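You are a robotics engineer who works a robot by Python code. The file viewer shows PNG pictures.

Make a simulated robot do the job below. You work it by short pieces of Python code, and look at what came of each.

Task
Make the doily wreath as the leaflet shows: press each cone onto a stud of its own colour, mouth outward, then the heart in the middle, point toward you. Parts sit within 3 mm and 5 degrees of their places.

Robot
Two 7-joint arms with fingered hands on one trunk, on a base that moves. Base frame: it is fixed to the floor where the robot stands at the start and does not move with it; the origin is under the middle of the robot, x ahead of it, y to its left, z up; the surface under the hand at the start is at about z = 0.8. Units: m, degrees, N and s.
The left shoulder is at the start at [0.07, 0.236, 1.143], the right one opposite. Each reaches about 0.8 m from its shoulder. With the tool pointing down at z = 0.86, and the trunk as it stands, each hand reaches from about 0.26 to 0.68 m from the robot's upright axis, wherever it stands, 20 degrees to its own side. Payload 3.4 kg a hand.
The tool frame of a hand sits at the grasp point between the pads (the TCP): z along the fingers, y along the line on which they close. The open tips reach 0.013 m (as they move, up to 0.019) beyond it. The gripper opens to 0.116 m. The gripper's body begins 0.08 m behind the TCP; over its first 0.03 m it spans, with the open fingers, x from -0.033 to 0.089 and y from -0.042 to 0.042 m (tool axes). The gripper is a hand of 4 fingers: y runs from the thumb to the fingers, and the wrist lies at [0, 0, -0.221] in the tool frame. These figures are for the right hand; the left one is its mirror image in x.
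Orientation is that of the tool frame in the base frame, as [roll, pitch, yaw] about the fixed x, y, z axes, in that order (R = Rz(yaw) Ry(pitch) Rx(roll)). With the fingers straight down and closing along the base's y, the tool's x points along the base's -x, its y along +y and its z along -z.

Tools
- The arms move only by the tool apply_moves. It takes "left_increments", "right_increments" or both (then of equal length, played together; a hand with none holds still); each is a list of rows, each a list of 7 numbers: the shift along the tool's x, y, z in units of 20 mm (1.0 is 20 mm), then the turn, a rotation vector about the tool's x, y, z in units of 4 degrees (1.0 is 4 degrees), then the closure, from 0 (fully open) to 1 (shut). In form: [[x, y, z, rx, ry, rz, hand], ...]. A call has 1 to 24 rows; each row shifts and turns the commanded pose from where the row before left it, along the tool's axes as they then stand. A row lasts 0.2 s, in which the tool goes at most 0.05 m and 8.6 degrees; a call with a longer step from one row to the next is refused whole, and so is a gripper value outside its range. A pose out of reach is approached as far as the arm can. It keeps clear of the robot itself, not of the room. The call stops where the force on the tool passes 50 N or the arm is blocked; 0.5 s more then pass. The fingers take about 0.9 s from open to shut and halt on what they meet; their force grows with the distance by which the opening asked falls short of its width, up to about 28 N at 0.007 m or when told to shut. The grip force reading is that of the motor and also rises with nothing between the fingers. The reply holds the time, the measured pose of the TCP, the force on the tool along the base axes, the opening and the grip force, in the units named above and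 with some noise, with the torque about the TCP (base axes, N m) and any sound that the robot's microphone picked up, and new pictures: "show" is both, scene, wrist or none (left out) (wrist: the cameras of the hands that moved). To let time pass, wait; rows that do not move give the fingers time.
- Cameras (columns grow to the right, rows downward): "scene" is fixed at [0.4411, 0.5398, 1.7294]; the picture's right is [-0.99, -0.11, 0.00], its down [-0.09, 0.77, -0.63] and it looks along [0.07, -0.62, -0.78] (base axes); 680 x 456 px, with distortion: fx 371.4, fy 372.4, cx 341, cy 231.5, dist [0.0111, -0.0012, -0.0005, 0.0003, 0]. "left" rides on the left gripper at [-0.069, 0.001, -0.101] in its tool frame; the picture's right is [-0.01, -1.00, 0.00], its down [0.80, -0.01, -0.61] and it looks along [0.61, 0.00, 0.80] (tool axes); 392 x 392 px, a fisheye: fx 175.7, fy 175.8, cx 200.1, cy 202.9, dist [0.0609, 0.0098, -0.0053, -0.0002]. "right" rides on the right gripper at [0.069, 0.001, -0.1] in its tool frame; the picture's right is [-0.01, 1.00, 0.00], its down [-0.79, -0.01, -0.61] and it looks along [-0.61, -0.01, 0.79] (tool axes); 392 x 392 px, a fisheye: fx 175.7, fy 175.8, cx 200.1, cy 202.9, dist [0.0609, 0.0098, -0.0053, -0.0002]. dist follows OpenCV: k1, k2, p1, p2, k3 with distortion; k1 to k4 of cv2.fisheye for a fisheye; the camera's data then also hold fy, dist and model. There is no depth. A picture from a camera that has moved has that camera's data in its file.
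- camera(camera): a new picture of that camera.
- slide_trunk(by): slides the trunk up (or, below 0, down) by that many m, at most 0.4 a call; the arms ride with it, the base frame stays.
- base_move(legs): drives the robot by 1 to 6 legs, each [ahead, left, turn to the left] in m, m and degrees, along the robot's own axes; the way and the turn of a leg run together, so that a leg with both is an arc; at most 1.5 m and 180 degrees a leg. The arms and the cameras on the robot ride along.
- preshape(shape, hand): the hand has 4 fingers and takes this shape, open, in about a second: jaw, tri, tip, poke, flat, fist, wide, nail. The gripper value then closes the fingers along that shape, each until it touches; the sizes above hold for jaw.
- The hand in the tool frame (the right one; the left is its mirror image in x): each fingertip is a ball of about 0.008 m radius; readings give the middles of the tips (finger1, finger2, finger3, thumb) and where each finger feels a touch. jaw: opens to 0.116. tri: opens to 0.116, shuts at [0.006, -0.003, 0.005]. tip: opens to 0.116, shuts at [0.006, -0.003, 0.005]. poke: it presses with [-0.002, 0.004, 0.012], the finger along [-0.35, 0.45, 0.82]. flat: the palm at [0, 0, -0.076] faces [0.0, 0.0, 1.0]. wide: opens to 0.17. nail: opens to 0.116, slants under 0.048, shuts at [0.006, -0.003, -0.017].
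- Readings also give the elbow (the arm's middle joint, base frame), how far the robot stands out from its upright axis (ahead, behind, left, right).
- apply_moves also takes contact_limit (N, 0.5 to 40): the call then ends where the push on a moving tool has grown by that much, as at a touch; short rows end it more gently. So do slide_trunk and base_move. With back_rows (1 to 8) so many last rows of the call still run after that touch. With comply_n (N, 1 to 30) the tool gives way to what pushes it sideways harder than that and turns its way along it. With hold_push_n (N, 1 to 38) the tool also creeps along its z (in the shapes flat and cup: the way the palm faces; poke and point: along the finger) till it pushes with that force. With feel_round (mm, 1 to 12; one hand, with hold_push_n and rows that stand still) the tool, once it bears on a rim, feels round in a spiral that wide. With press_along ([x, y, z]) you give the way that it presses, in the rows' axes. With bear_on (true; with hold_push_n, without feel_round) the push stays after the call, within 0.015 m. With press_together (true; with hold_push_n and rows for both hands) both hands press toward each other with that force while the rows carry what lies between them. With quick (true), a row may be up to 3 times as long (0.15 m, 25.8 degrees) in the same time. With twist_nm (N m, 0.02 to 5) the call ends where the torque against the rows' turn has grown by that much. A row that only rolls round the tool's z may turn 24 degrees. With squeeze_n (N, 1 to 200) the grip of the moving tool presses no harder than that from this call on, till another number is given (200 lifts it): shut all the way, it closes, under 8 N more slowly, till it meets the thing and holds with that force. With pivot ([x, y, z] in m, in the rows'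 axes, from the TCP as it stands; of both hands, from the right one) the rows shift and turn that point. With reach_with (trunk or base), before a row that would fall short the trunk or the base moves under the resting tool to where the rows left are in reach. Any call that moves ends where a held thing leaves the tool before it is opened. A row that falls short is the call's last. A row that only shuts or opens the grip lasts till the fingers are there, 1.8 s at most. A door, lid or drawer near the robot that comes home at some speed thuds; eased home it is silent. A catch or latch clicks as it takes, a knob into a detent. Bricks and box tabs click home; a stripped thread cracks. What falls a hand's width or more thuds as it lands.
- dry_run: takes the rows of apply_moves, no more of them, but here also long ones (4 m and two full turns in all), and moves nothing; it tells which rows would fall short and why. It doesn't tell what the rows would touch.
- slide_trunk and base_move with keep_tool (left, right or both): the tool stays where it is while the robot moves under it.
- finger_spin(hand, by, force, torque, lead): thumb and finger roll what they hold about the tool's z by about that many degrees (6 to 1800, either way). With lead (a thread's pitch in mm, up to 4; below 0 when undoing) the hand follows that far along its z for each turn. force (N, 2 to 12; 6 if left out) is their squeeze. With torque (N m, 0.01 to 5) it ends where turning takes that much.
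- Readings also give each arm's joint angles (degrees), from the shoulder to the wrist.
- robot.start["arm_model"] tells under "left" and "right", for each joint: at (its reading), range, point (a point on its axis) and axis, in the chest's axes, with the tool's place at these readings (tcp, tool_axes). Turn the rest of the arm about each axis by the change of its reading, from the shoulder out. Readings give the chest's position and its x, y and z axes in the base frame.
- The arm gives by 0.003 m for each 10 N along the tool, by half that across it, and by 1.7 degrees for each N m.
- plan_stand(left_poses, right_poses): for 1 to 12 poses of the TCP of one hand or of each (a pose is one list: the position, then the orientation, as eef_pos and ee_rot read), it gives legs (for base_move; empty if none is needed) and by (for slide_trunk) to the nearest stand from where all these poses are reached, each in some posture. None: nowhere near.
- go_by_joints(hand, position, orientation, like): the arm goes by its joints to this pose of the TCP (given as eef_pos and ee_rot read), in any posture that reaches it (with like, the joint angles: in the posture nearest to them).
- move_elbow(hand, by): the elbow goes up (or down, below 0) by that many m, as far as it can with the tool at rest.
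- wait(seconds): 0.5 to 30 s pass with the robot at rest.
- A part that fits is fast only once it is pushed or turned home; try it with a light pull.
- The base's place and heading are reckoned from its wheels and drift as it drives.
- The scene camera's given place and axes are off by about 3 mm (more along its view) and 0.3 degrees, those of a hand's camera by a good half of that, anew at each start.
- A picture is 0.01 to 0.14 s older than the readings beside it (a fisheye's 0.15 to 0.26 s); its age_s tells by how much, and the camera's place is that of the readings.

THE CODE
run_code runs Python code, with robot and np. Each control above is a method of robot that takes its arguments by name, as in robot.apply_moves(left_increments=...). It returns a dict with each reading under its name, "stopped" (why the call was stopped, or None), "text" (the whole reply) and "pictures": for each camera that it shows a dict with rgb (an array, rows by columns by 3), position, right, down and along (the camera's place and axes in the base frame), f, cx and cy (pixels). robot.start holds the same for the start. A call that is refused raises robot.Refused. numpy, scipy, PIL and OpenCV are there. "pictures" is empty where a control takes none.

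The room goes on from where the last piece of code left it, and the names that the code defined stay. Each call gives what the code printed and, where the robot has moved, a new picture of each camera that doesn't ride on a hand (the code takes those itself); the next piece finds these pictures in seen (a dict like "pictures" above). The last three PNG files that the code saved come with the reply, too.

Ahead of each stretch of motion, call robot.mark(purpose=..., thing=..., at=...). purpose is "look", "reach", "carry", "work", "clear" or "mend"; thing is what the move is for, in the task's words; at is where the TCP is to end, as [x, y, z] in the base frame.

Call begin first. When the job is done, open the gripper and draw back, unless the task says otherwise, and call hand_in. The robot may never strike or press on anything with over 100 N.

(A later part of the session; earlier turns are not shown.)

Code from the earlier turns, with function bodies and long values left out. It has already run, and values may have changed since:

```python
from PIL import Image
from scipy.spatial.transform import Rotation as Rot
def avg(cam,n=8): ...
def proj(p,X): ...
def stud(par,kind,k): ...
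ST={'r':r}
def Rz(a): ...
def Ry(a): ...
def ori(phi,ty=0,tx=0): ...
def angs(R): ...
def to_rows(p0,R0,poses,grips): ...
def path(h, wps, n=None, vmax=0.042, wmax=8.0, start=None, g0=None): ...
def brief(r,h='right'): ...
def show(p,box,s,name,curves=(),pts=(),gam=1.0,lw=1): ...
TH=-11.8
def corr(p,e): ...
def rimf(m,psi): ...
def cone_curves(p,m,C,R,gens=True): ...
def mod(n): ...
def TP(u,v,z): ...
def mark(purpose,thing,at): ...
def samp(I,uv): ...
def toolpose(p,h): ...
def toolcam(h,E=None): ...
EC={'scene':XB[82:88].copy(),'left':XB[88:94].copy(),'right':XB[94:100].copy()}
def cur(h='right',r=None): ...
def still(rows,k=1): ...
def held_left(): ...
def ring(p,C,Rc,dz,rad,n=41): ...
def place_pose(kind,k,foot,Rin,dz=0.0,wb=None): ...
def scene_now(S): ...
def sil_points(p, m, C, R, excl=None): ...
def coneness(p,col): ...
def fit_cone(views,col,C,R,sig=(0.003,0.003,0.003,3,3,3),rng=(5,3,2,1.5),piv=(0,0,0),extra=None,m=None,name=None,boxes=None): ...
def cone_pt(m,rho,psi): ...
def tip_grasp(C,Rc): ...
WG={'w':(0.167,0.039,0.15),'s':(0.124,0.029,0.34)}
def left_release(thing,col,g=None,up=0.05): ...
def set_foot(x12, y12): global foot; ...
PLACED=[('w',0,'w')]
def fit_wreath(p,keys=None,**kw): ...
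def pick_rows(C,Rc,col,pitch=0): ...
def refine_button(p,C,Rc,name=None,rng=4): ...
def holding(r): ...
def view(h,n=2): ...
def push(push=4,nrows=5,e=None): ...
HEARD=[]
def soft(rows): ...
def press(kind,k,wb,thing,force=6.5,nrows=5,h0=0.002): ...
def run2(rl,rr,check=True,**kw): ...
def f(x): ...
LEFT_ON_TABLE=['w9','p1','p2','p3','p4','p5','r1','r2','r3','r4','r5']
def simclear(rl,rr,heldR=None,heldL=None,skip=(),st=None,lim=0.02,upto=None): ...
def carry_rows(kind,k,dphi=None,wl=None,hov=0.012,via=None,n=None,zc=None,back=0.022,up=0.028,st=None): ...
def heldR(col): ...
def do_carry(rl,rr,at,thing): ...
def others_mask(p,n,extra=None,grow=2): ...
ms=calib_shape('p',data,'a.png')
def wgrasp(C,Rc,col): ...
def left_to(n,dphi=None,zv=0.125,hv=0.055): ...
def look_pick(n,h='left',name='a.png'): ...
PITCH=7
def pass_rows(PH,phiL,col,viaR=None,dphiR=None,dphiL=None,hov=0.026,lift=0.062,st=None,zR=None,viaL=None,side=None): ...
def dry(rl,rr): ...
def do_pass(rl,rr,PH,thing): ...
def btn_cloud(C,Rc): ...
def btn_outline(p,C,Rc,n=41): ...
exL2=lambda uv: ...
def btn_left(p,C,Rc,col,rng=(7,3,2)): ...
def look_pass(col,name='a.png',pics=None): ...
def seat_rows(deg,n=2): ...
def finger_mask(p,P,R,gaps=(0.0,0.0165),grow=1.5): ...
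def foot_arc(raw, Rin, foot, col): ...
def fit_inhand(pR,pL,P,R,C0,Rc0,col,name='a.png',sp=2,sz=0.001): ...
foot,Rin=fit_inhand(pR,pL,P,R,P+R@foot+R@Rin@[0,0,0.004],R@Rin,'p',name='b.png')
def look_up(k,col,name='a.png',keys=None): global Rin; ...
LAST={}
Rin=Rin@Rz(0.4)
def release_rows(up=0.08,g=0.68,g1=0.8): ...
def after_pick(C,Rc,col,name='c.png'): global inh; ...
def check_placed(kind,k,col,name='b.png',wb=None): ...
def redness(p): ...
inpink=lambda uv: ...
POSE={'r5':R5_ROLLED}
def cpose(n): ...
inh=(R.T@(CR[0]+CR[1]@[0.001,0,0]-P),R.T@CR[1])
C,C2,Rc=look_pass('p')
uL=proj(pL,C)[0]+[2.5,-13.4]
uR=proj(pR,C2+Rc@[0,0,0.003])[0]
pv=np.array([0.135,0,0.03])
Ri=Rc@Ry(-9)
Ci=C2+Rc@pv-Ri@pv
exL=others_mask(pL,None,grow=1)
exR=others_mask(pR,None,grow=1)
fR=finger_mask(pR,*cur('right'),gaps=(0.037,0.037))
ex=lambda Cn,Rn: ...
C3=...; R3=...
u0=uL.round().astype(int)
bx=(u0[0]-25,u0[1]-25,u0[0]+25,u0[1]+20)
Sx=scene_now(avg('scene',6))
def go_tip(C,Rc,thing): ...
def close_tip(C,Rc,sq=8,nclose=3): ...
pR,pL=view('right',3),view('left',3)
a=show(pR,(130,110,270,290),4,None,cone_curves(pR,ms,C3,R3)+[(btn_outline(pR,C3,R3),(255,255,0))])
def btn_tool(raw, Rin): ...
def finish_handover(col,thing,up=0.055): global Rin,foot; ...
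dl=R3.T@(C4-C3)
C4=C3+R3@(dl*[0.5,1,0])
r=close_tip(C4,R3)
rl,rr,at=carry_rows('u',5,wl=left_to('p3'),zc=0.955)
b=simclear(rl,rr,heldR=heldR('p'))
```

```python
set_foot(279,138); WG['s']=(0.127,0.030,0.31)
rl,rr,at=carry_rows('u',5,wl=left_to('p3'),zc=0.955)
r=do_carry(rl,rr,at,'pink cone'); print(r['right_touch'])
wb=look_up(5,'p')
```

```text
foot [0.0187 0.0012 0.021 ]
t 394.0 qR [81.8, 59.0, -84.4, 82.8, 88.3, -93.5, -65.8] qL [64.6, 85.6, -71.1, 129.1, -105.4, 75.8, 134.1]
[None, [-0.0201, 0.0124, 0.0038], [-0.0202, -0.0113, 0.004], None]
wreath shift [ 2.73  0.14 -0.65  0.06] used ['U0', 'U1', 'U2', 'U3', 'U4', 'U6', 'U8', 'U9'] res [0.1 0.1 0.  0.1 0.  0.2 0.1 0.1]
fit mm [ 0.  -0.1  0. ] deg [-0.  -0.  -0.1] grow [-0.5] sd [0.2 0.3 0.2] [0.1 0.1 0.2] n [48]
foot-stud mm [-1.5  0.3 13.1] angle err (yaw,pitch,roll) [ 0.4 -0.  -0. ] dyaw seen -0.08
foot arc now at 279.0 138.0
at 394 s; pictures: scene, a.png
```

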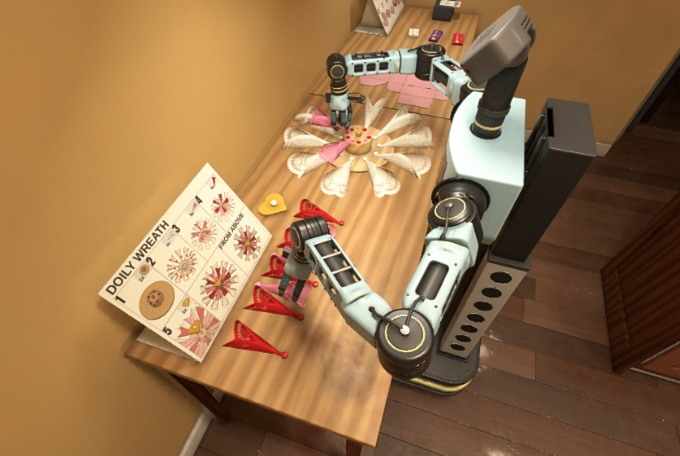

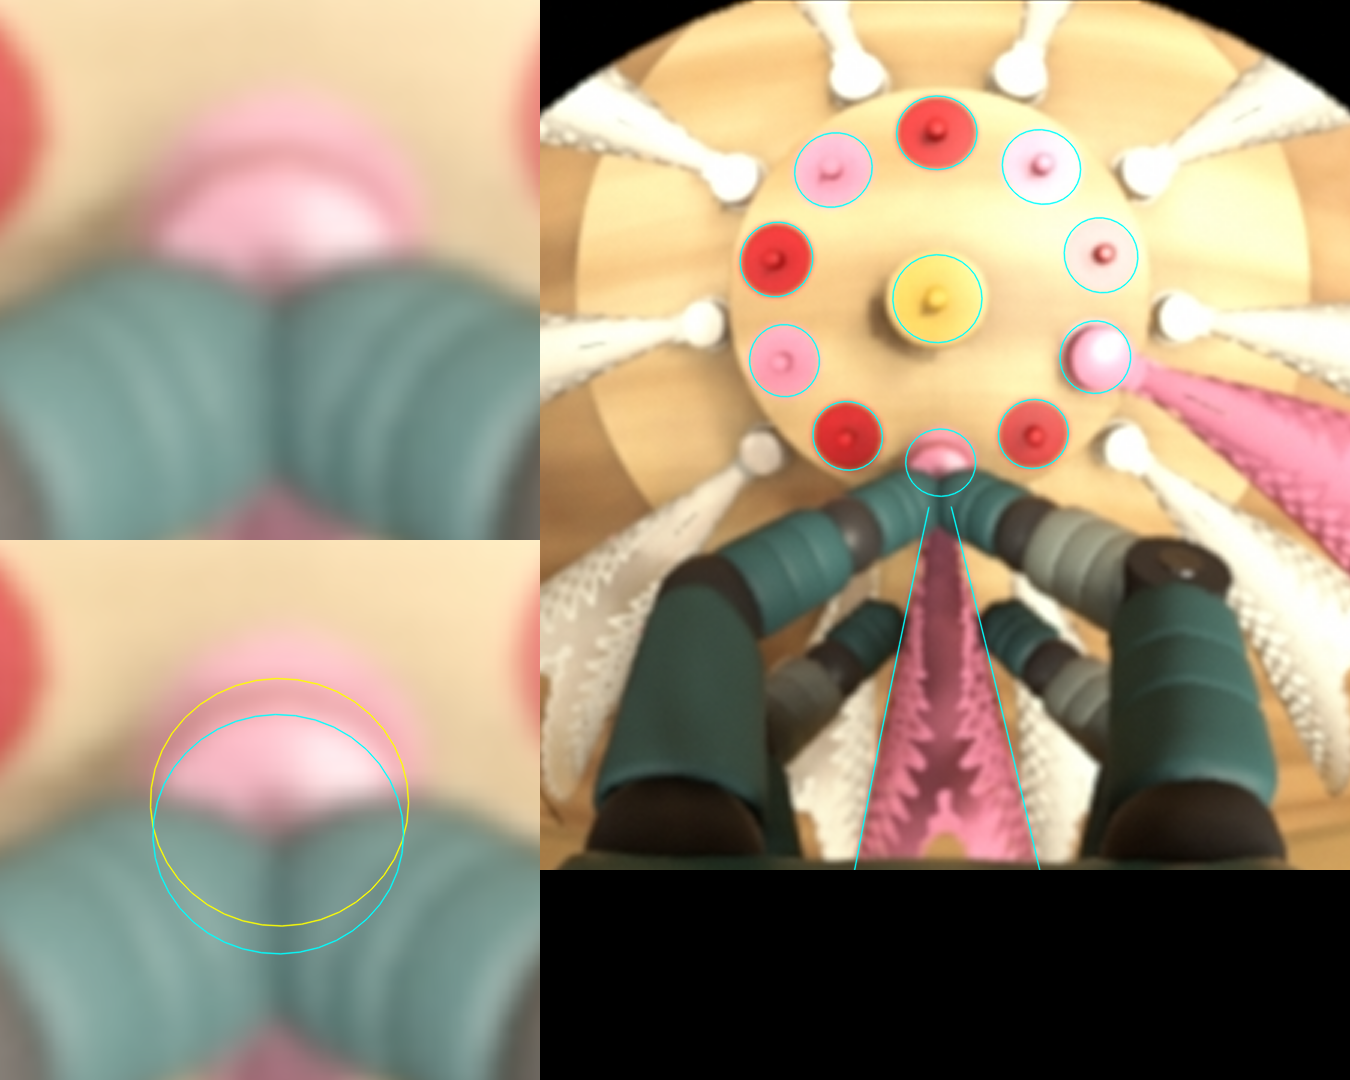

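```python
a_=angs(Rin.T); Rin=ori(a_[0],6.9,a_[2]).T; set_foot(277,135)
ok,wb=press('u',5,wb,'pink cone',force=8.5,nrows=8,h0=0.0035); print(ok); brief(ST['r'])
def finish(kind,k,col,nxt=None,thing=None,CR=None,sq=4,**kw):
    PLACED.append((kind,k,col)); rr,Pu=release_rows(**kw); rl=None
    if nxt:
        C,Rc=CR or look_pick(nxt); LAST['CR']=(C,Rc); rl,Pg=pick_rows(C,Rc,nxt[0]); rl=soft(rl[:5])+rl[6:]+rl[-1:]; mark('reach',{'w':'white cone','p':'pink cone','r':'red cone'}[nxt[0]],Pg)
    else: mark('clear',thing,Pu); rr=still(rr,1)
    r=run2(rl,rr,squeeze_n=sq); print('t',r['time'],'elbows',r['right_elbow'],r['left_elbow'],'q7',r['right_joint angles'][6],r['left_joint angles'][6])
    if nxt:
        LEFT_ON_TABLE.remove(nxt); print(r['left_touch'],r['left_fingertips'],r['left_grip_force'])
        global inh
        P,R=cur('left'); inh=(R.T@(C-P),R.T@Rc); p=view('left',3)
        show(p,(40,60,352,300),4,'c.png',[c for n in LEFT_ON_TABLE if np.linalg.norm(cpose(n)[0]-P)<0.09 for c in cone_curves(p,mod(n),*cpose(n))]+[(c,(255,255,0)) for c in cone_curves(p,ms,C,Rc)])
    check_placed(kind,k,col,wb=wb)
if ok: finish('u',5,'p','p3','pink cone')
```

```text
foot [0.0189 0.0011 0.021 ]
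wreath shift [-0.62 -0.55  0.03 -0.21] used ['U0', 'U1', 'U2', 'U3', 'U8', 'U9'] res [0.1 0.1 0.  0.  0.1 0.1]
before press: stud-foot [-0.1 -0.1 -4.9] F [-0.2, 0.7, 0.2]
** heard: snap
['right_contact_force: [-2.4, -1.3, 8.5]', 'right_mean force: [-1.92, -0.44, 6.13]', 'right_touch: [-, [-0.0202, 0.0116, 0.0039], [-0.02, -0.0106, 0.0039], -]', 'heard: snap']
True
t 396.7 stopped None pos [0.5683, -0.6318, 0.8811] ang [167.8   6.9   0.4] F [-2.4, -1.3, 8.5] T [-0.01, 0.07, 0.03] gap 0.0103 gf 7.8
   tips [[0.0182, 0.0061, 0.0016], [-0.0189, 0.0169, 0.0047], [-0.0193, -0.0162, 0.0046], [0.0184, -0.0065, 0.0019]] q [80.4, 57.6, -84.7, 80.6, 87.8, -92.7, -66.1] base [0.1418, -0.1814, -11.1]
   >> right_mean force: [-1.92, -0.44, 6.13]
   >> right_touch: [-, [-0.0202, 0.0116, 0.0039], [-0.02, -0.0106, 0.0039], -]
   >> right joints allow a turn about the tool's z of: [230.0, -100.0]
   >> heard: snap
fit mm [-0.4  1.   0.1] deg [ 0.2 -0.2 -0.3] grow [0.1] sd [0.5 0.3 0.6] [0.3 0.2 0.2] n [111]
t 399.7 elbows [0.2777, -0.6778, 1.1429] [0.3657, 0.289, 1.1214] q7 -64.4 135.5
[[-0.0205, 0.0374, 0.0042], [0.0158, 0.0288, 0.0077], [0.0156, -0.0297, 0.0068], [-0.0198, -0.0363, 0.004]] [[-0.0188, 0.0434, 0.0054], [0.0189, 0.0347, 0.0051], [0.0192, -0.0344, 0.0049], [-0.0184, -0.0431, 0.005]] 4.1
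wreath shift [-0.44  0.88 -0.03  0.09] used ['U0', 'U1', 'U2', 'U3', 'U4', 'U6', 'U8', 'U9', 'C0'] res [0.1 0.  0.1 0.  0.1 0.1 0.1 0.1 0.6]
button off seat mm (radial, side) [ 0.9 -0.3]
fit mm [ 1.  -0.2  0.2] deg [ 1.7 -1.3  0. ] grow [-0.1] sd [0.4 0.2 0.3] [0.6 0.4 0.2] n [150]
at 400 s; pictures: scene, a.png, c.png, b.png
```

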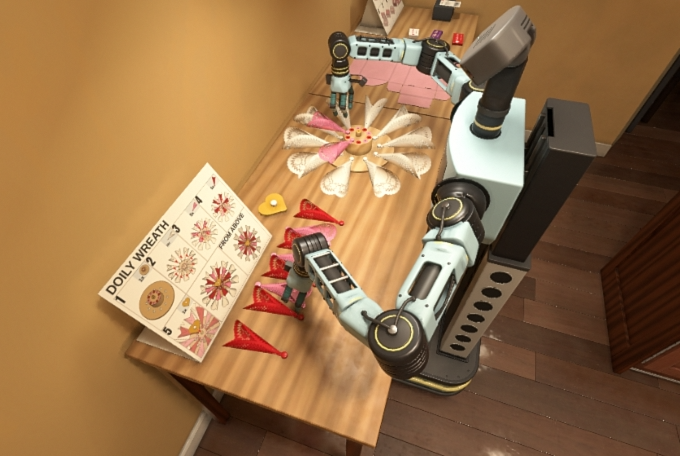

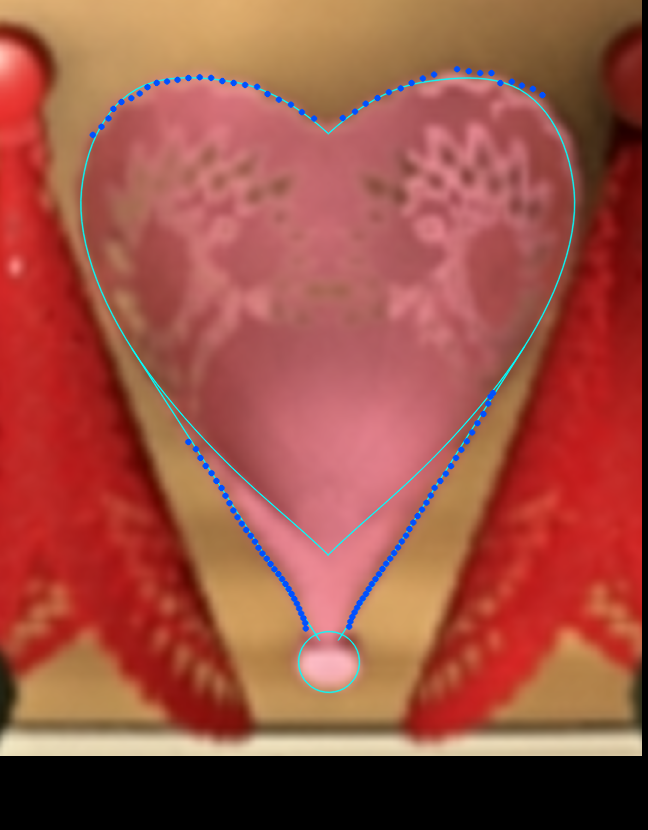

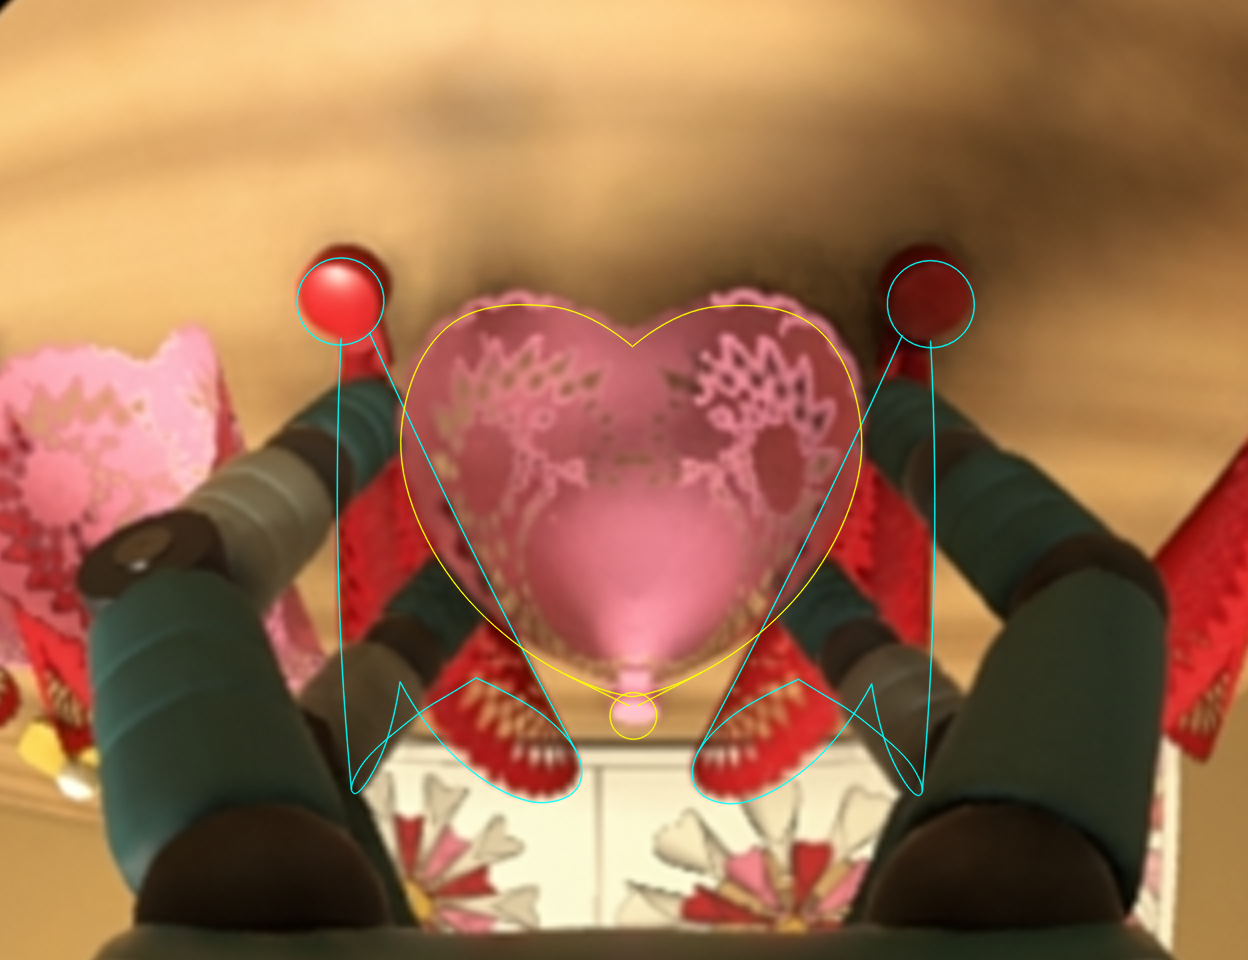

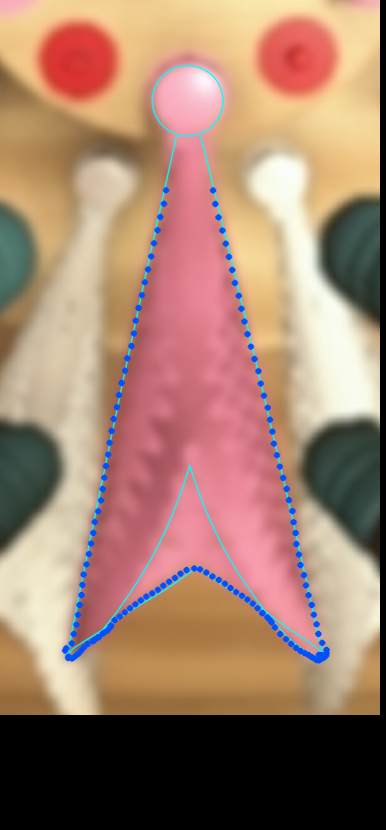

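```python
def look_pass(col,pics=None,p0=None):
    pR,pL=pics or (view('right',3),view('left',3)); C0,Rc0=held_left(); pv=np.array([0.13,0,0.03]); LAST['pp']=(pR,pL)
    exL=others_mask(pL,None,grow=1); exR=others_mask(pR,None,grow=1); fR=finger_mask(pR,*cur('right'),gaps=(0.037,0.037))
    # coarse search of the droop by the outline in the left picture
    best=None
    for pt in np.arange(2,-16,-1.0):
        Ri=Rc0@Ry(pt); Ci=C0+Rc0@pv-Ri@pv+Rc0@[0.001,0,0]; F,Pp,N=sil_points(pL,ms,Ci,Ri,exL); k=np.abs(Pp)>110
        uv=proj(pL,Ci+cone_pt(ms,F*rimf(ms,Pp),Pp)@Ri.T)[k]; N=N[k]; cn=coneness(pL,col); sc=np.minimum((samp(cn,uv-1.2*N)-samp(cn,uv+1.2*N))[...,0],15).mean()
        uL,b=btn_left(pL,Ci,Ri,col,rng=(0.75,)); sc2=b[0]
        if best is None or sc+sc2>best[0]: best=(sc+sc2,pt,Ci,Ri,sc,sc2)
    print('coarse',np.round([best[0],best[1],best[4],best[5]],1)); _,pt,C,Rc=best[:4]
    if p0 is not None: Rc=Rc0@Ry(p0); C=C0+Rc0@pv-Rc@pv
    uL,b=btn_left(pL,C,Rc,col,rng=(2,)); C2=refine_button(pR,C,Rc,None,rng=5); C2=refine_button(pR,C2,Rc,None,rng=2); uR=proj(pR,C2+Rc@[0,0,0.003])[0]; print('left button',np.round(b,2))
    ex=lambda Cn,Rn:np.r_[(proj(pL,Cn)[0]-uL)/[0.7,0.3],(proj(pR,Cn+Rn@[0,0,0.003])[0]-uR)/0.3]
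    C3,R3=fit_cone([(pL,lambda uv:exL(uv)|(np.hypot(*(uv-uL).T)<11)),(pR,lambda uv:exR(uv)|fR(uv))],col,C,Rc,sig=(0.003,0.003,0.003,2,3,2),rng=(5,3,2,1.5),piv=pv,extra=ex,name='a.png')
    print('res',ex(C3,R3).round(1),'cone angles',Rot.from_matrix(R3).as_euler('ZYX',degrees=True).round(1))
    u0=uL.round().astype(int); bx=(u0[0]-25,u0[1]-25,u0[0]+25,u0[1]+20)
    a=show(pR,(130,110,270,290),4,None,cone_curves(pR,ms,C3,R3)); b=show(pL,bx,16,None,[btn_outline(pL,C3,R3)]); Image.fromarray(np.hstack([a,b])).save('c.png')
    return C3,R3
PH=TP(0.655,-0.11,0.97)
P,R=cur('left'); Ri=inh[1]@Ry(-2); pv=np.array([0.13,0,0.03]); inh0=inh; inh=(inh[0]+inh[1]@pv-Ri@pv,Ri)
rl,rr=pass_rows(PH,TH+220,'p',lift=0.066,hov=0.028); inh=inh0; b=simclear(rl,rr,heldL=('p',*inh))
if min(v[0] for v in b.values())>0.003:
    r=do_pass(rl,rr,PH,'pink cone'); print(r['left_touch'],r['left_fingertips'])
    C3,R3=look_pass('p')
```

```text
nl,nr 24 10 dL,dR -140 40
rows 26 clearances mm: {'left/r3': (9, 0.0), 'left/r4': (9, 0.0), 'right/leftcone': (10, 25.7), 'leftcone/r3': (10, 1.3), 'left/right': (12, 25.7), 'leftcone/r4': (12, 1.0), 'left/p2': (19, 0.0)}
t 406.1 qL [82.8, 19.4, -71.2, 80.0, -85.9, 102.4, 11.0] qR [92.1, 22.5, -82.0, 103.4, 96.8, -101.7, -47.3] [0.5323, 0.0486, 1.1157] [0.4089, -0.5533, 1.1512] gf 4.1
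[[-0.0197, 0.0363, 0.0032], [0.0141, 0.0242, 0.006], [0.0148, -0.0247, 0.0062], [-0.0195, -0.0358, 0.0023]] [[-0.0184, 0.0408, 0.0041], [0.0185, 0.0294, 0.0037], [0.0193, -0.03, 0.0057], [-0.019, -0.0417, 0.0034]]
coarse [ 19.5 -15.    0.8  18.7]
button shift px [-0.1  2.1  0.2] e 0.13 mm [ 2.1 -0.1  0. ]
button shift px [-0.  -0.   0.3] e 0.13 mm [-0. -0. -0.]
left button [18.68 -0.5  -0.25]
fit mm [ 2.3 -1.  -3.5] deg [ 1.1  1.6 -0.1] grow [-0.  0.] sd [0.2 0.1 0.2] [0.5 0.2 0.1] n [64, 72]
res [ 0.8  0.1 -0.1 -1.9] cone angles [ 28.2 -13.3   1.1]
at 406 s; pictures: scene, a.png, c.png
```

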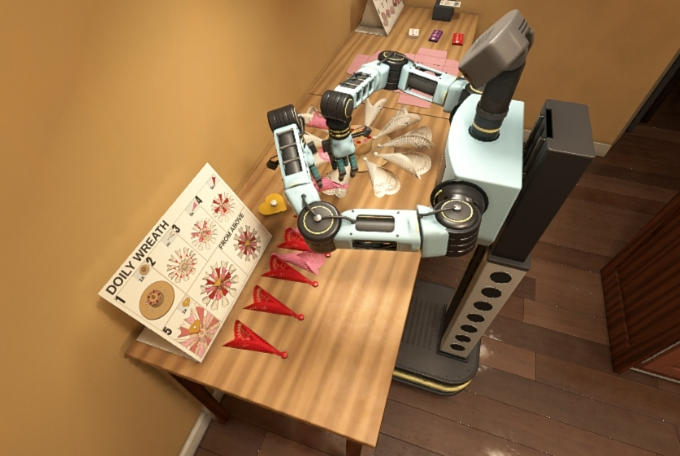

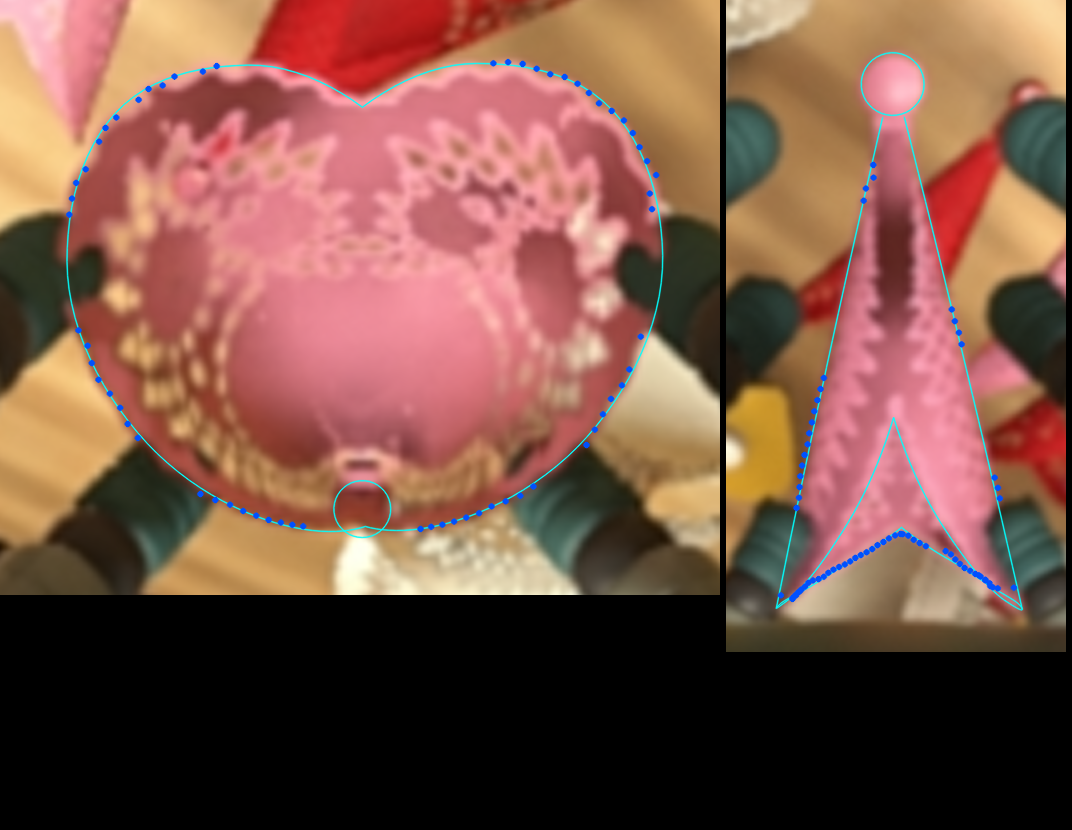

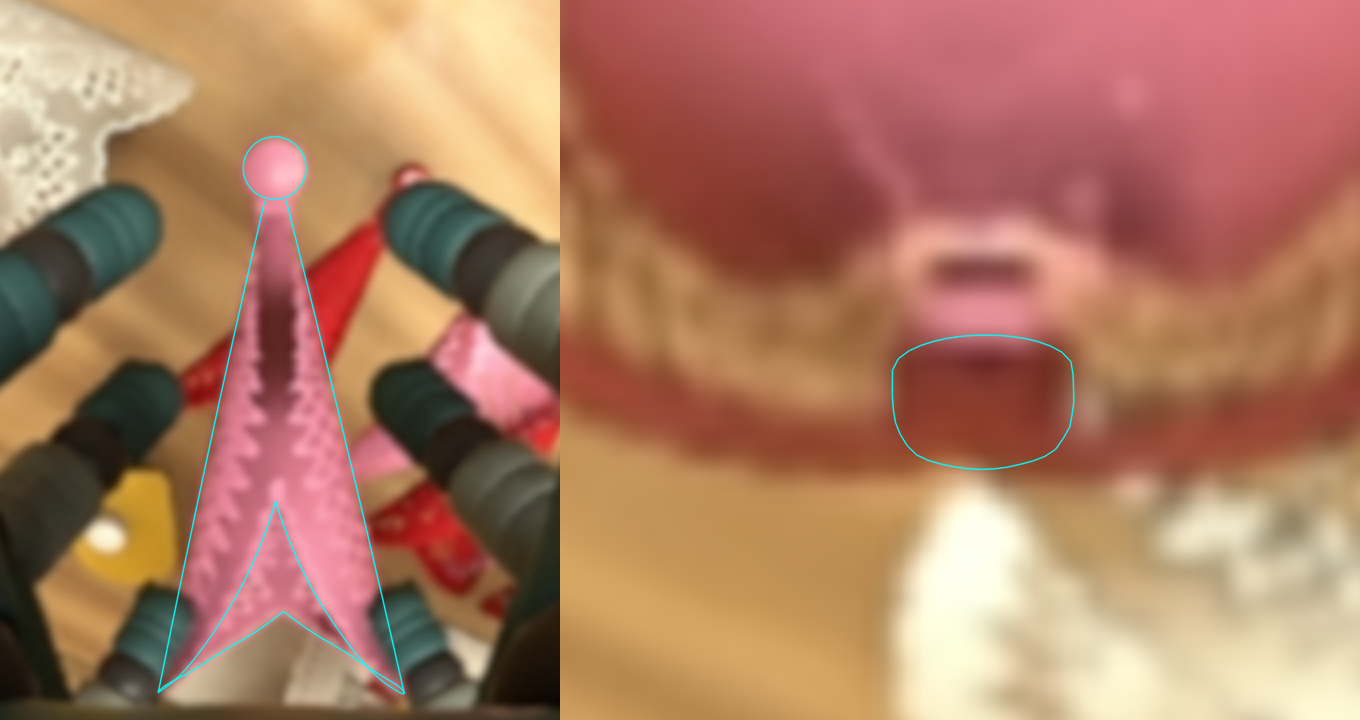

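```python
def handover2(C3,R3,col,thing):
    r=go_tip(C3,R3,thing); pR=view('right',2); C4=refine_button(pR,C3,R3,'a.png'); dl=R3.T@(C4-C3)
    if np.linalg.norm(dl)>0.004: print('button moved',dl); return False
    r=close_tip(C3+R3@(dl*[0.5,1,0]),R3)
    if not holding(r): print('NOT HOLDING'); return False
    finish_handover(col,thing); return True
ok=handover2(C3,R3,'p','pink cone'); assert ok
rl,rr,at=carry_rows('u',3,wl=left_to('p2'),zc=0.96); b=simclear(rl,rr,heldR=heldR('p')); dry(rl,rr)
```

```text
button shift px [-0.1  1.1 -0.1] e 0.19 mm [ 0.7 -0.1  0.2]
residual [ 0.1 -0.2  1.1]
off [-0.1  1.2 -1. ] gf 8.0 tips [[0.0193, 0.0067, 0.0024], [-0.0192, 0.0153, 0.0046], [-0.0189, -0.0175, 0.0048], [0.0191, -0.0058, 0.002]] touch [None, [-0.0207, 0.0098, 0.0049], [-0.0211, -0.012, 0.005], None] q7 -45.9 F [-1.3, -0.5, 0.3]
7.7 [None, [-0.0199, 0.0095, 0.0047], [-0.0198, -0.0119, 0.0048], None]
fit mm [ 0.7  0.1 -0.7] deg [-0.2  0.1  0.1] grow [ 0.4 -1. ] sd [0.3 0.3 0.8] [0.9 0.4 0.2] n [38, 76]
foot [ 0.0177 -0.0001  0.0216] hand pitch rel. cone [179.9   6.9  -0.2]
used [179.9   6.   -0.1] [ 0.0185 -0.0001  0.021 ]
foot arc now at 258.0 142.0
rows 21 clearances mm: {'rightcone/drum': (11, 19.7), 'rightcone/w2': (15, 19.7), 'right/drum': (20, 19.7)}
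every row is in reach
at 429 s; pictures: scene, a.png, b.png, c.png
```

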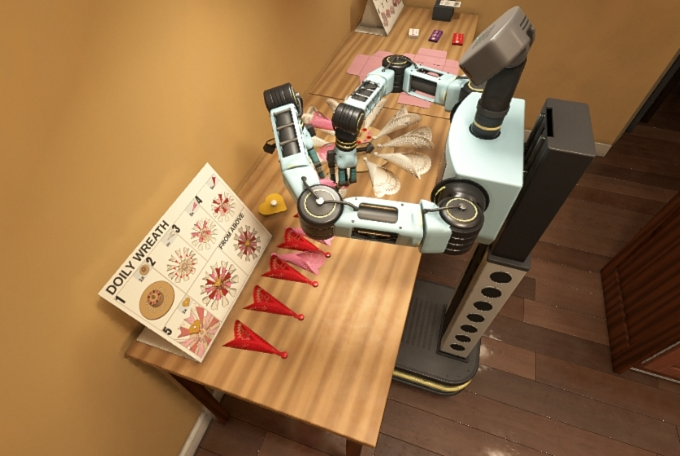

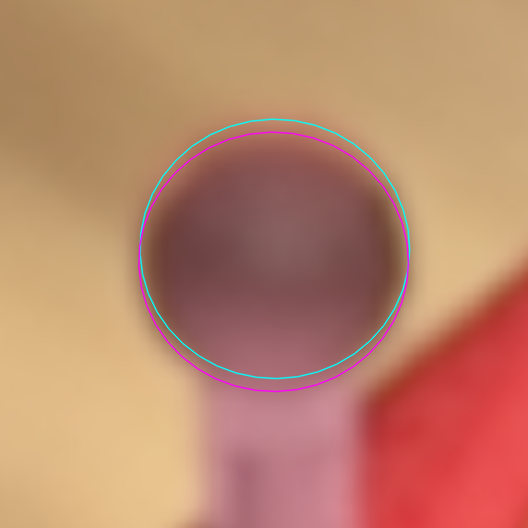

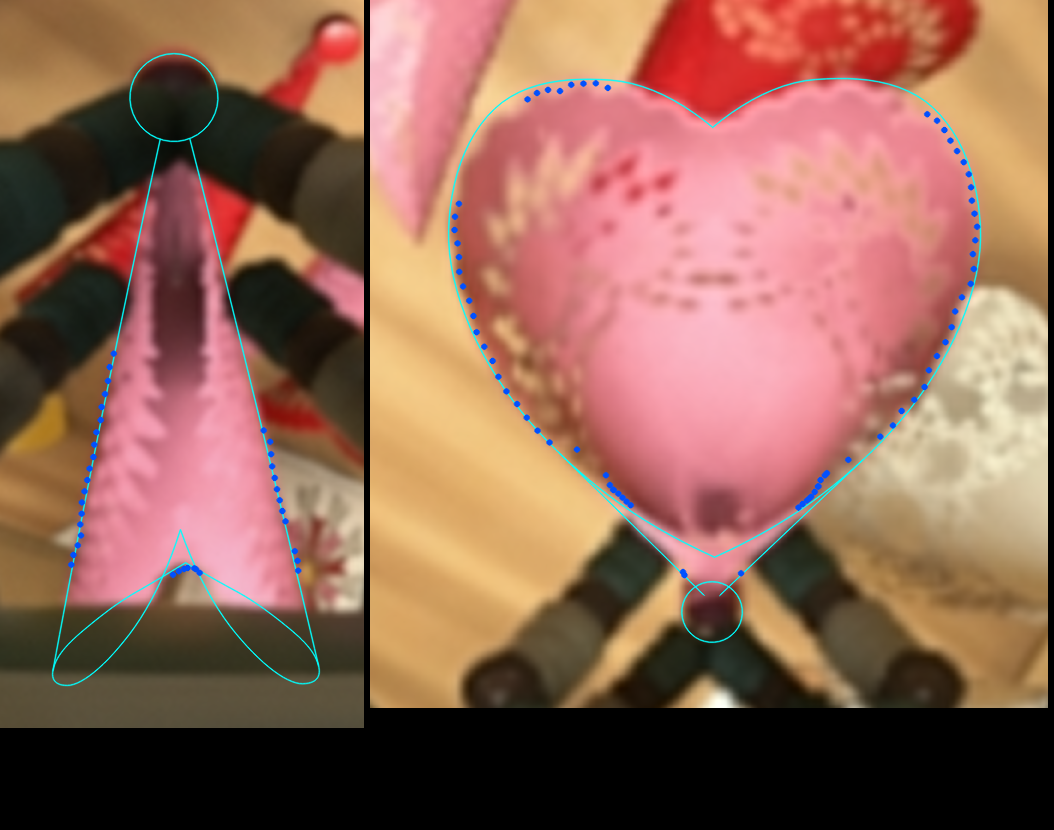

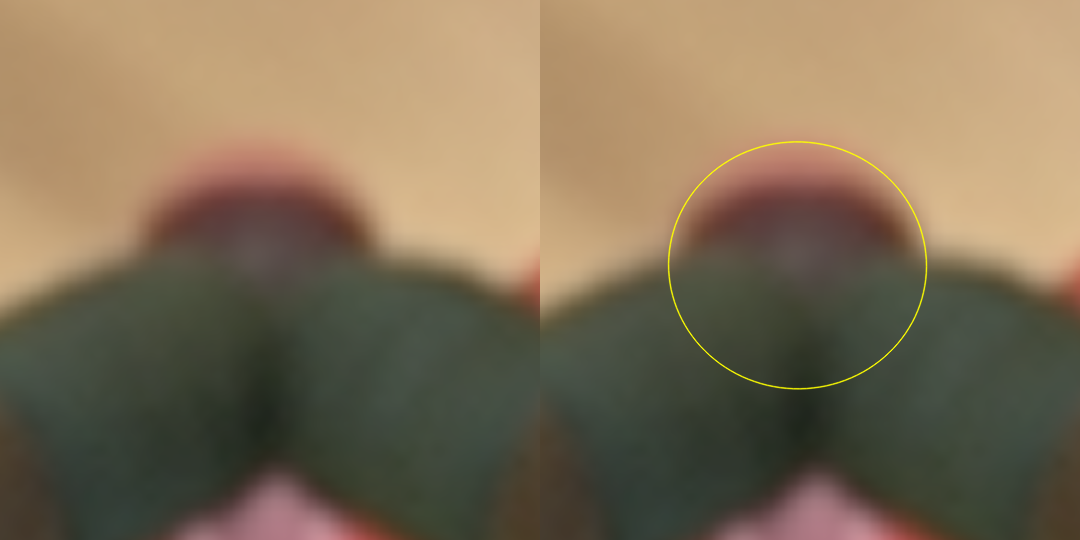

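```python
a_=angs(Rin.T); Rin=ori(a_[0],6.7,a_[2]).T; set_foot(256,142)
rl,rr,at=carry_rows('u',3,wl=left_to('p2'),zc=0.96)
r=do_carry(rl,rr,at,'pink cone'); print(r['right_touch'])
wb=look_up(3,'p')
```

```text
foot [ 0.0184 -0.0002  0.021 ]
t 439.2 qR [74.5, 75.7, -78.7, 90.8, 92.9, -86.4, -3.2] qL [75.9, 66.7, -83.9, 131.5, -111.6, 82.4, 155.0]
[None, [-0.0202, 0.0104, 0.0062], [-0.0214, -0.0112, 0.0057], None]
wreath shift [ 2.77 -0.22 -1.03  0.02] used ['U0', 'U1', 'U2', 'U4', 'U6', 'U8', 'U9'] res [0.  0.1 0.  0.1 0.1 0.2 0. ]
fit mm [-0.   1.1 -0. ] deg [ 0.   0.  -1.5] grow [-0.5] sd [0.2 0.3 0.2] [0.1 0.1 0.2] n [55]
foot-stud mm [-2.8  0.5 12.6] angle err (yaw,pitch,roll) [0.2 0.2 0.2] dyaw seen -1.46
foot arc now at 256.0 142.0
at 441 s; pictures: scene, a.png
```

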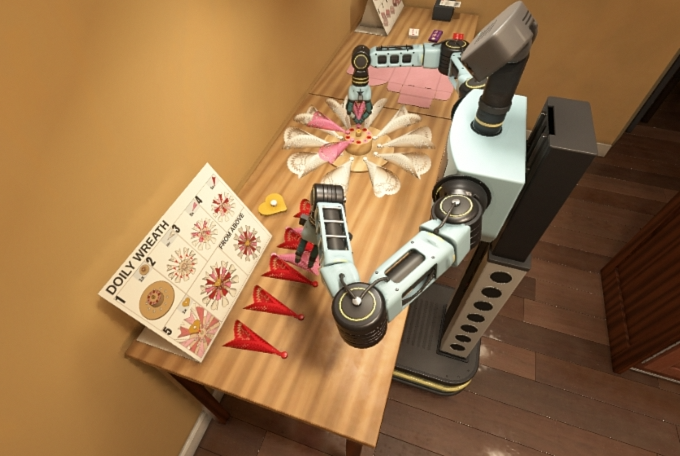

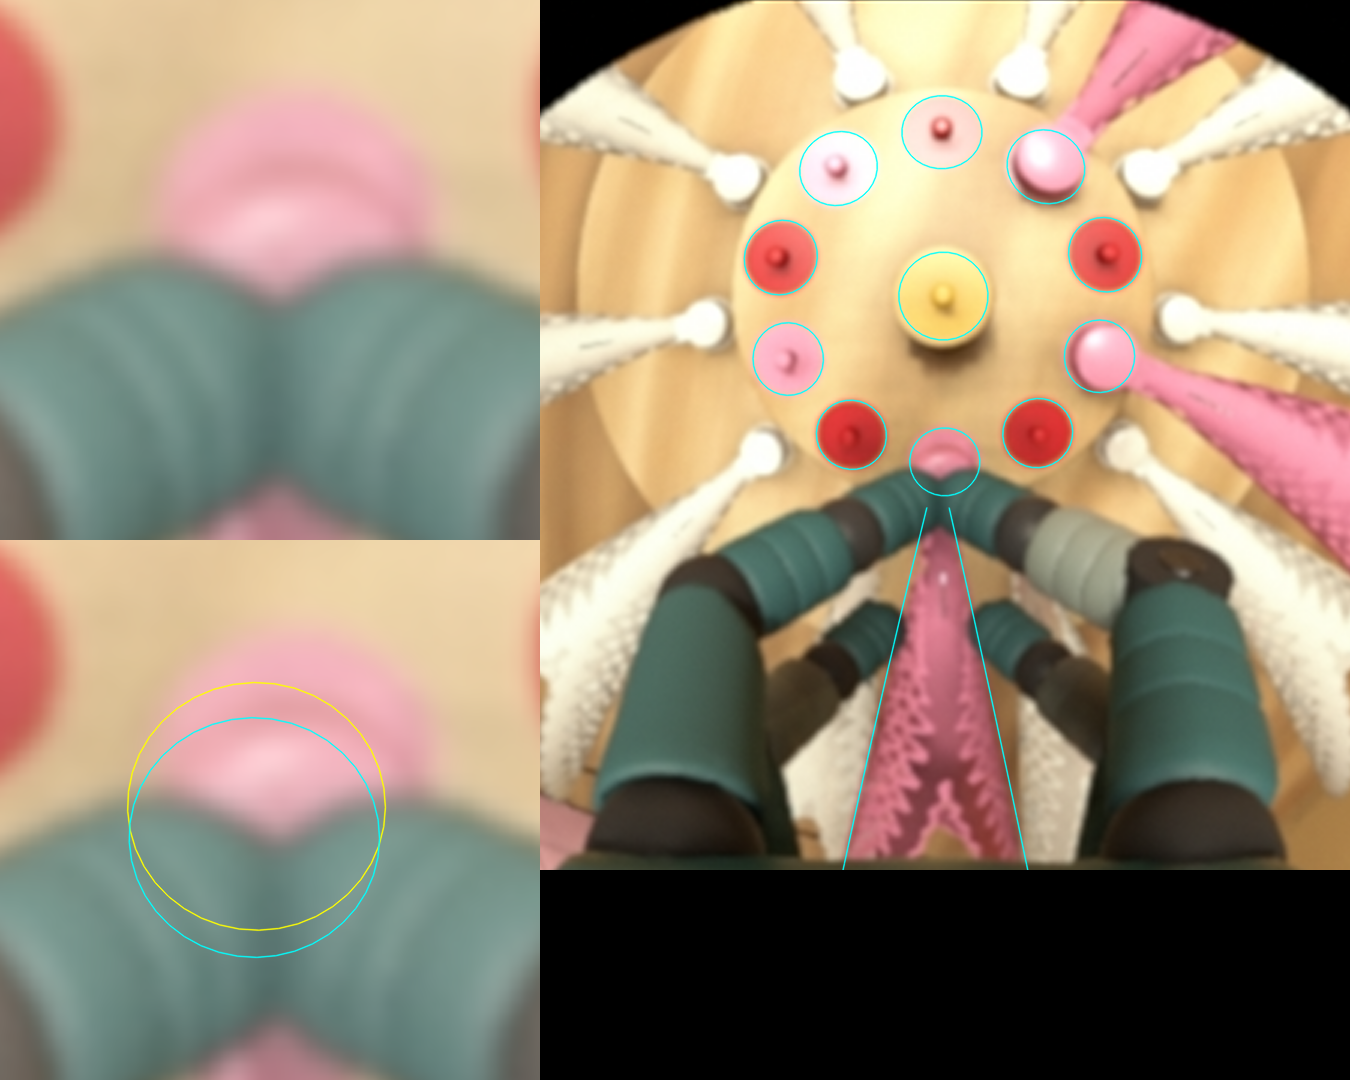

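```python
raw=avg('right',3); p=corr(raw,EC['right']); P,R=toolpose(raw,'right'); tc=dict(toolcam('right')); tc['rgb']=raw['rgb']
def contrast(raw,box,s,ch=1):
    x0,y0,x1,y1=box; a=raw['rgb'][...,ch].astype(np.float32); sub=a[y0:y1,x0:x1]; lo,hi=np.percentile(sub[:18],[8,99.5]); q=dict(raw); q['rgb']=np.repeat(np.clip((a-lo)/(hi-lo)*255,0,255)[...,None],3,2); return q
set_foot(288,157); fR=finger_mask(p,P,R)
Rc=R@Rin; C=P+R@foot+Rc@[0,0,0.004]
C2,R2=fit_cone([(p,lambda uv:fR(uv)|(uv[:,1]>278))],'p',C,Rc,sig=(0.0002,0.0004,0.0002,0.1,0.1,3),rng=(4,3,2))
a=show(contrast(raw,(180,135,215,160),12),(175,135,220,180),12,None,[(ring(tc,foot,Rin,0,0.008),(255,255,0))]); b=show(contrast(raw,(180,135,215,160),12),(175,135,220,180),12,None)
c=show(p,(140,135,260,290),7,None,cone_curves(p,ms,C2,R2))[:1080]
Image.fromarray(np.hstack([np.vstack([a,b]),c])).save('a.png'); print(ST['r']['right_fingertips'],ST['r']['right_contact_force'])
```

```text
foot [0.0174 0.0018 0.021 ]
fit mm [-0.  -0.1 -0. ] deg [ 0.   0.  -2.1] grow [-0.3] sd [0.2 0.2 0.2] [0.1 0.1 0.2] n [54]
[[0.0193, 0.0067, 0.0024], [-0.02, 0.0149, 0.0039], [-0.019, -0.0157, 0.0048], [0.0191, -0.0058, 0.002]] [0.7, 0.4, 0.4]
at 444 s; pictures: a.png
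```

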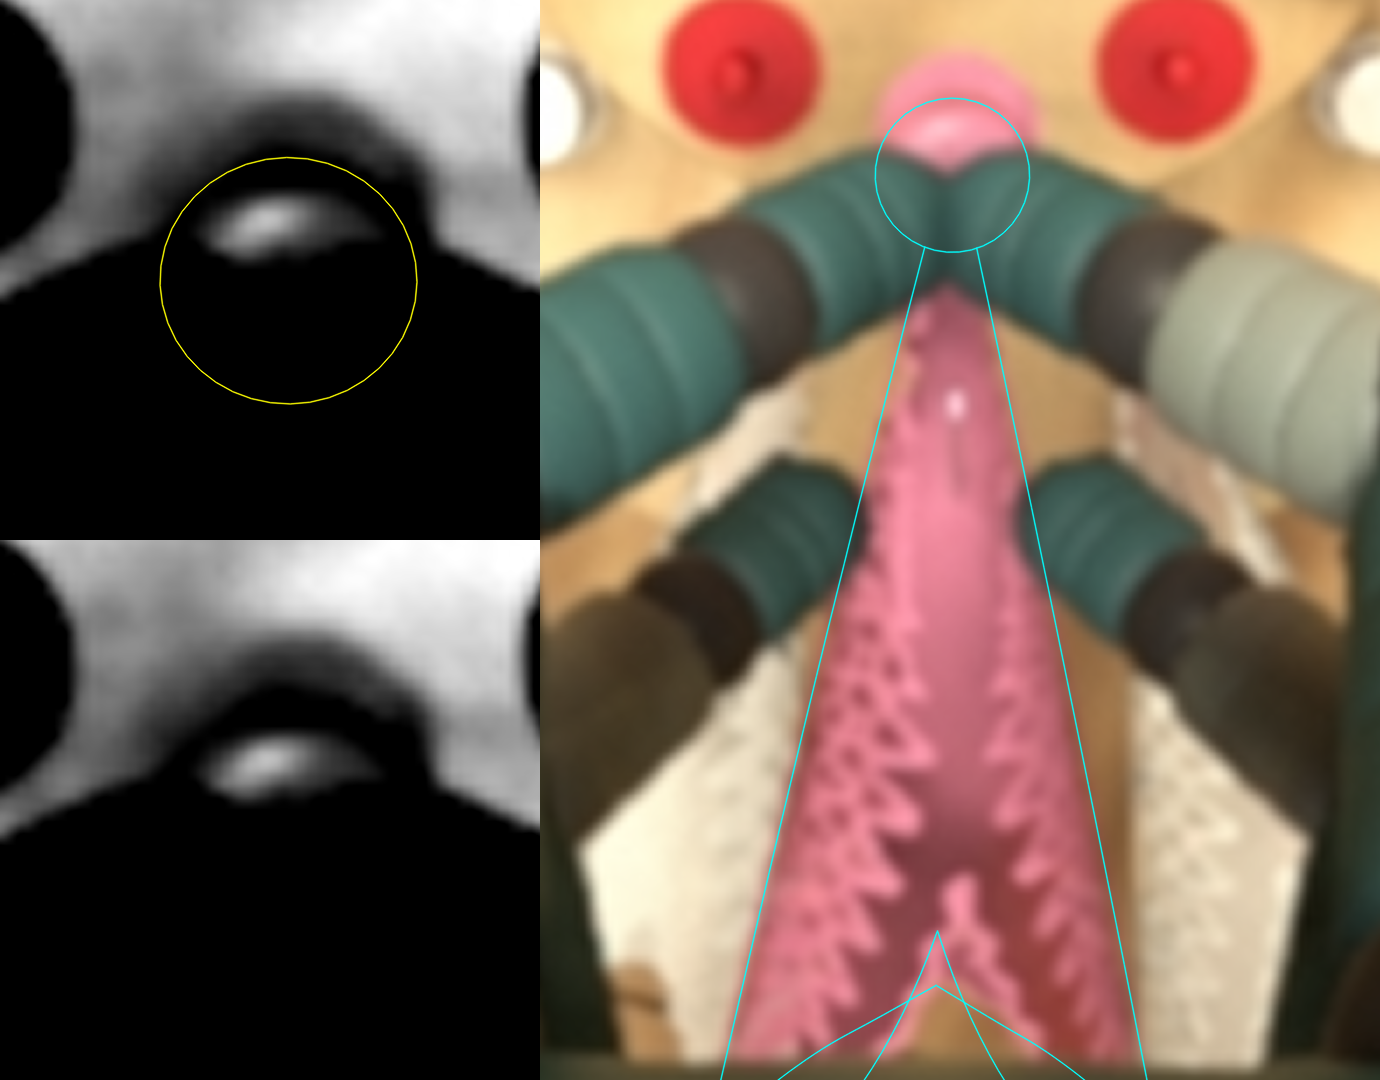

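```python
axv=np.array([np.cos(np.radians(12.9)),0,np.sin(np.radians(12.9))])
Rin=R.T@R2@Rot.from_rotvec(np.radians(-7.5)*axv).as_matrix()@Rz(0.2)
print(angs(Rin.T).round(1)); foot[2]=0.0218; set_foot(287,157)
Pp,Rp=place_pose('u',3,foot,Rin,0.0035,wb); print(angs(Rp).round(1),angs(R).round(1))
def press(kind,k,wb,thing,force=8.5,nrows=8,h0=0.0035,keys=None):
    Pp,Rp=place_pose(kind,k,foot,Rin,h0,wb); P,R=cur('right'); mark('carry',thing,Pp-[0,0,h0])
    F0=P+R@foot; F1=Pp+Rp@foot; rv=Rot.from_matrix(R.T@Rp).as_rotvec(); poses=[]
    for a,z in((0.7,0.4),(1,0.8),(1,1)):
        Rn=R@Rot.from_rotvec(rv*a).as_matrix(); F=F0+(F1-F0)*[a,a,z]; poses.append((F-Rn@foot,Rn))
    n0=len(HEARD); r=run2(None,to_rows(P,R,poses,[1.0]*3),check=False)
    raw=avg('right',1); P,R=toolpose(raw,'right'); w2=WFIT(corr(raw,EC['right']),wb,k); e=stud(w2,kind,k)-(P+R@foot); print('before press: stud-foot',(e*1e3).round(1),'F',r['right_contact_force'])
    LAST['pre']=raw
    if len(HEARD)>n0: return True,w2
    if np.hypot(e[0],e[1])>0.003: print('too far off'); return False,w2
    mark('work',thing,P+e)
    r=push(force,nrows,e)
    return any('snap' in h[1] for h in HEARD[n0:]),w2
WFIT=lambda p,wb,k:fit_wreath(p,wb=wb,maxv=140,rng0=4)
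ok,wb=press('u',3,wb,'pink cone'); print(ok); brief(ST['r'])
if ok: finish('u',3,'p','p2','pink cone')
else: show(LAST['pre'],(140,100,260,290),6,'a.png')
```

```text
[-175.7    6.3   -7.4]
foot [0.0172 0.0018 0.0218]
[100.7   6.3  -7.4] [96.5  6.9 -0.2]
wreath shift [ 0.31 -0.77 -0.68  0.08] used ['U0', 'U1', 'U6', 'U8', 'U9'] res [0.  0.1 0.1 0.1 0.1]
before press: stud-foot [ 0.8  0.2 -5. ] F [-0.8, -0.4, 0.4]
['right_contact_force: [-2.3, -0.7, 6.8]', 'right_mean force: [-1.75, -1.05, 7.35]', 'right_touch: [-, [-0.0201, 0.0099, 0.0052], [-0.02, -0.0107, 0.0057], [0.0183, -0.0041, 0.0077]]']
False
t 450.5 stopped None pos [0.5118, -0.6812, 0.8807] ang [100.7   6.2  -7.2] F [-2.3, -0.7, 6.8] T [0.11, 0.03, 0.06] gap 0.0103 gf 8.3
   tips [[0.0193, 0.0067, 0.0024], [-0.02, 0.0149, 0.0039], [-0.019, -0.0157, 0.0048], [0.0187, -0.0056, 0.003]] q [71.4, 80.5, -78.6, 95.5, 93.4, -76.8, -7.8] base [0.1418, -0.1814, -11.1]
   >> right_mean force: [-1.75, -1.05, 7.35]
   >> right_touch: [-, [-0.0201, 0.0099, 0.0052], [-0.02, -0.0107, 0.0057], [0.0183, -0.0041, 0.0077]]
   >> right joints allow a turn about the tool's z of: [180.0, -160.0]
at 450 s; pictures: scene, a.png
```

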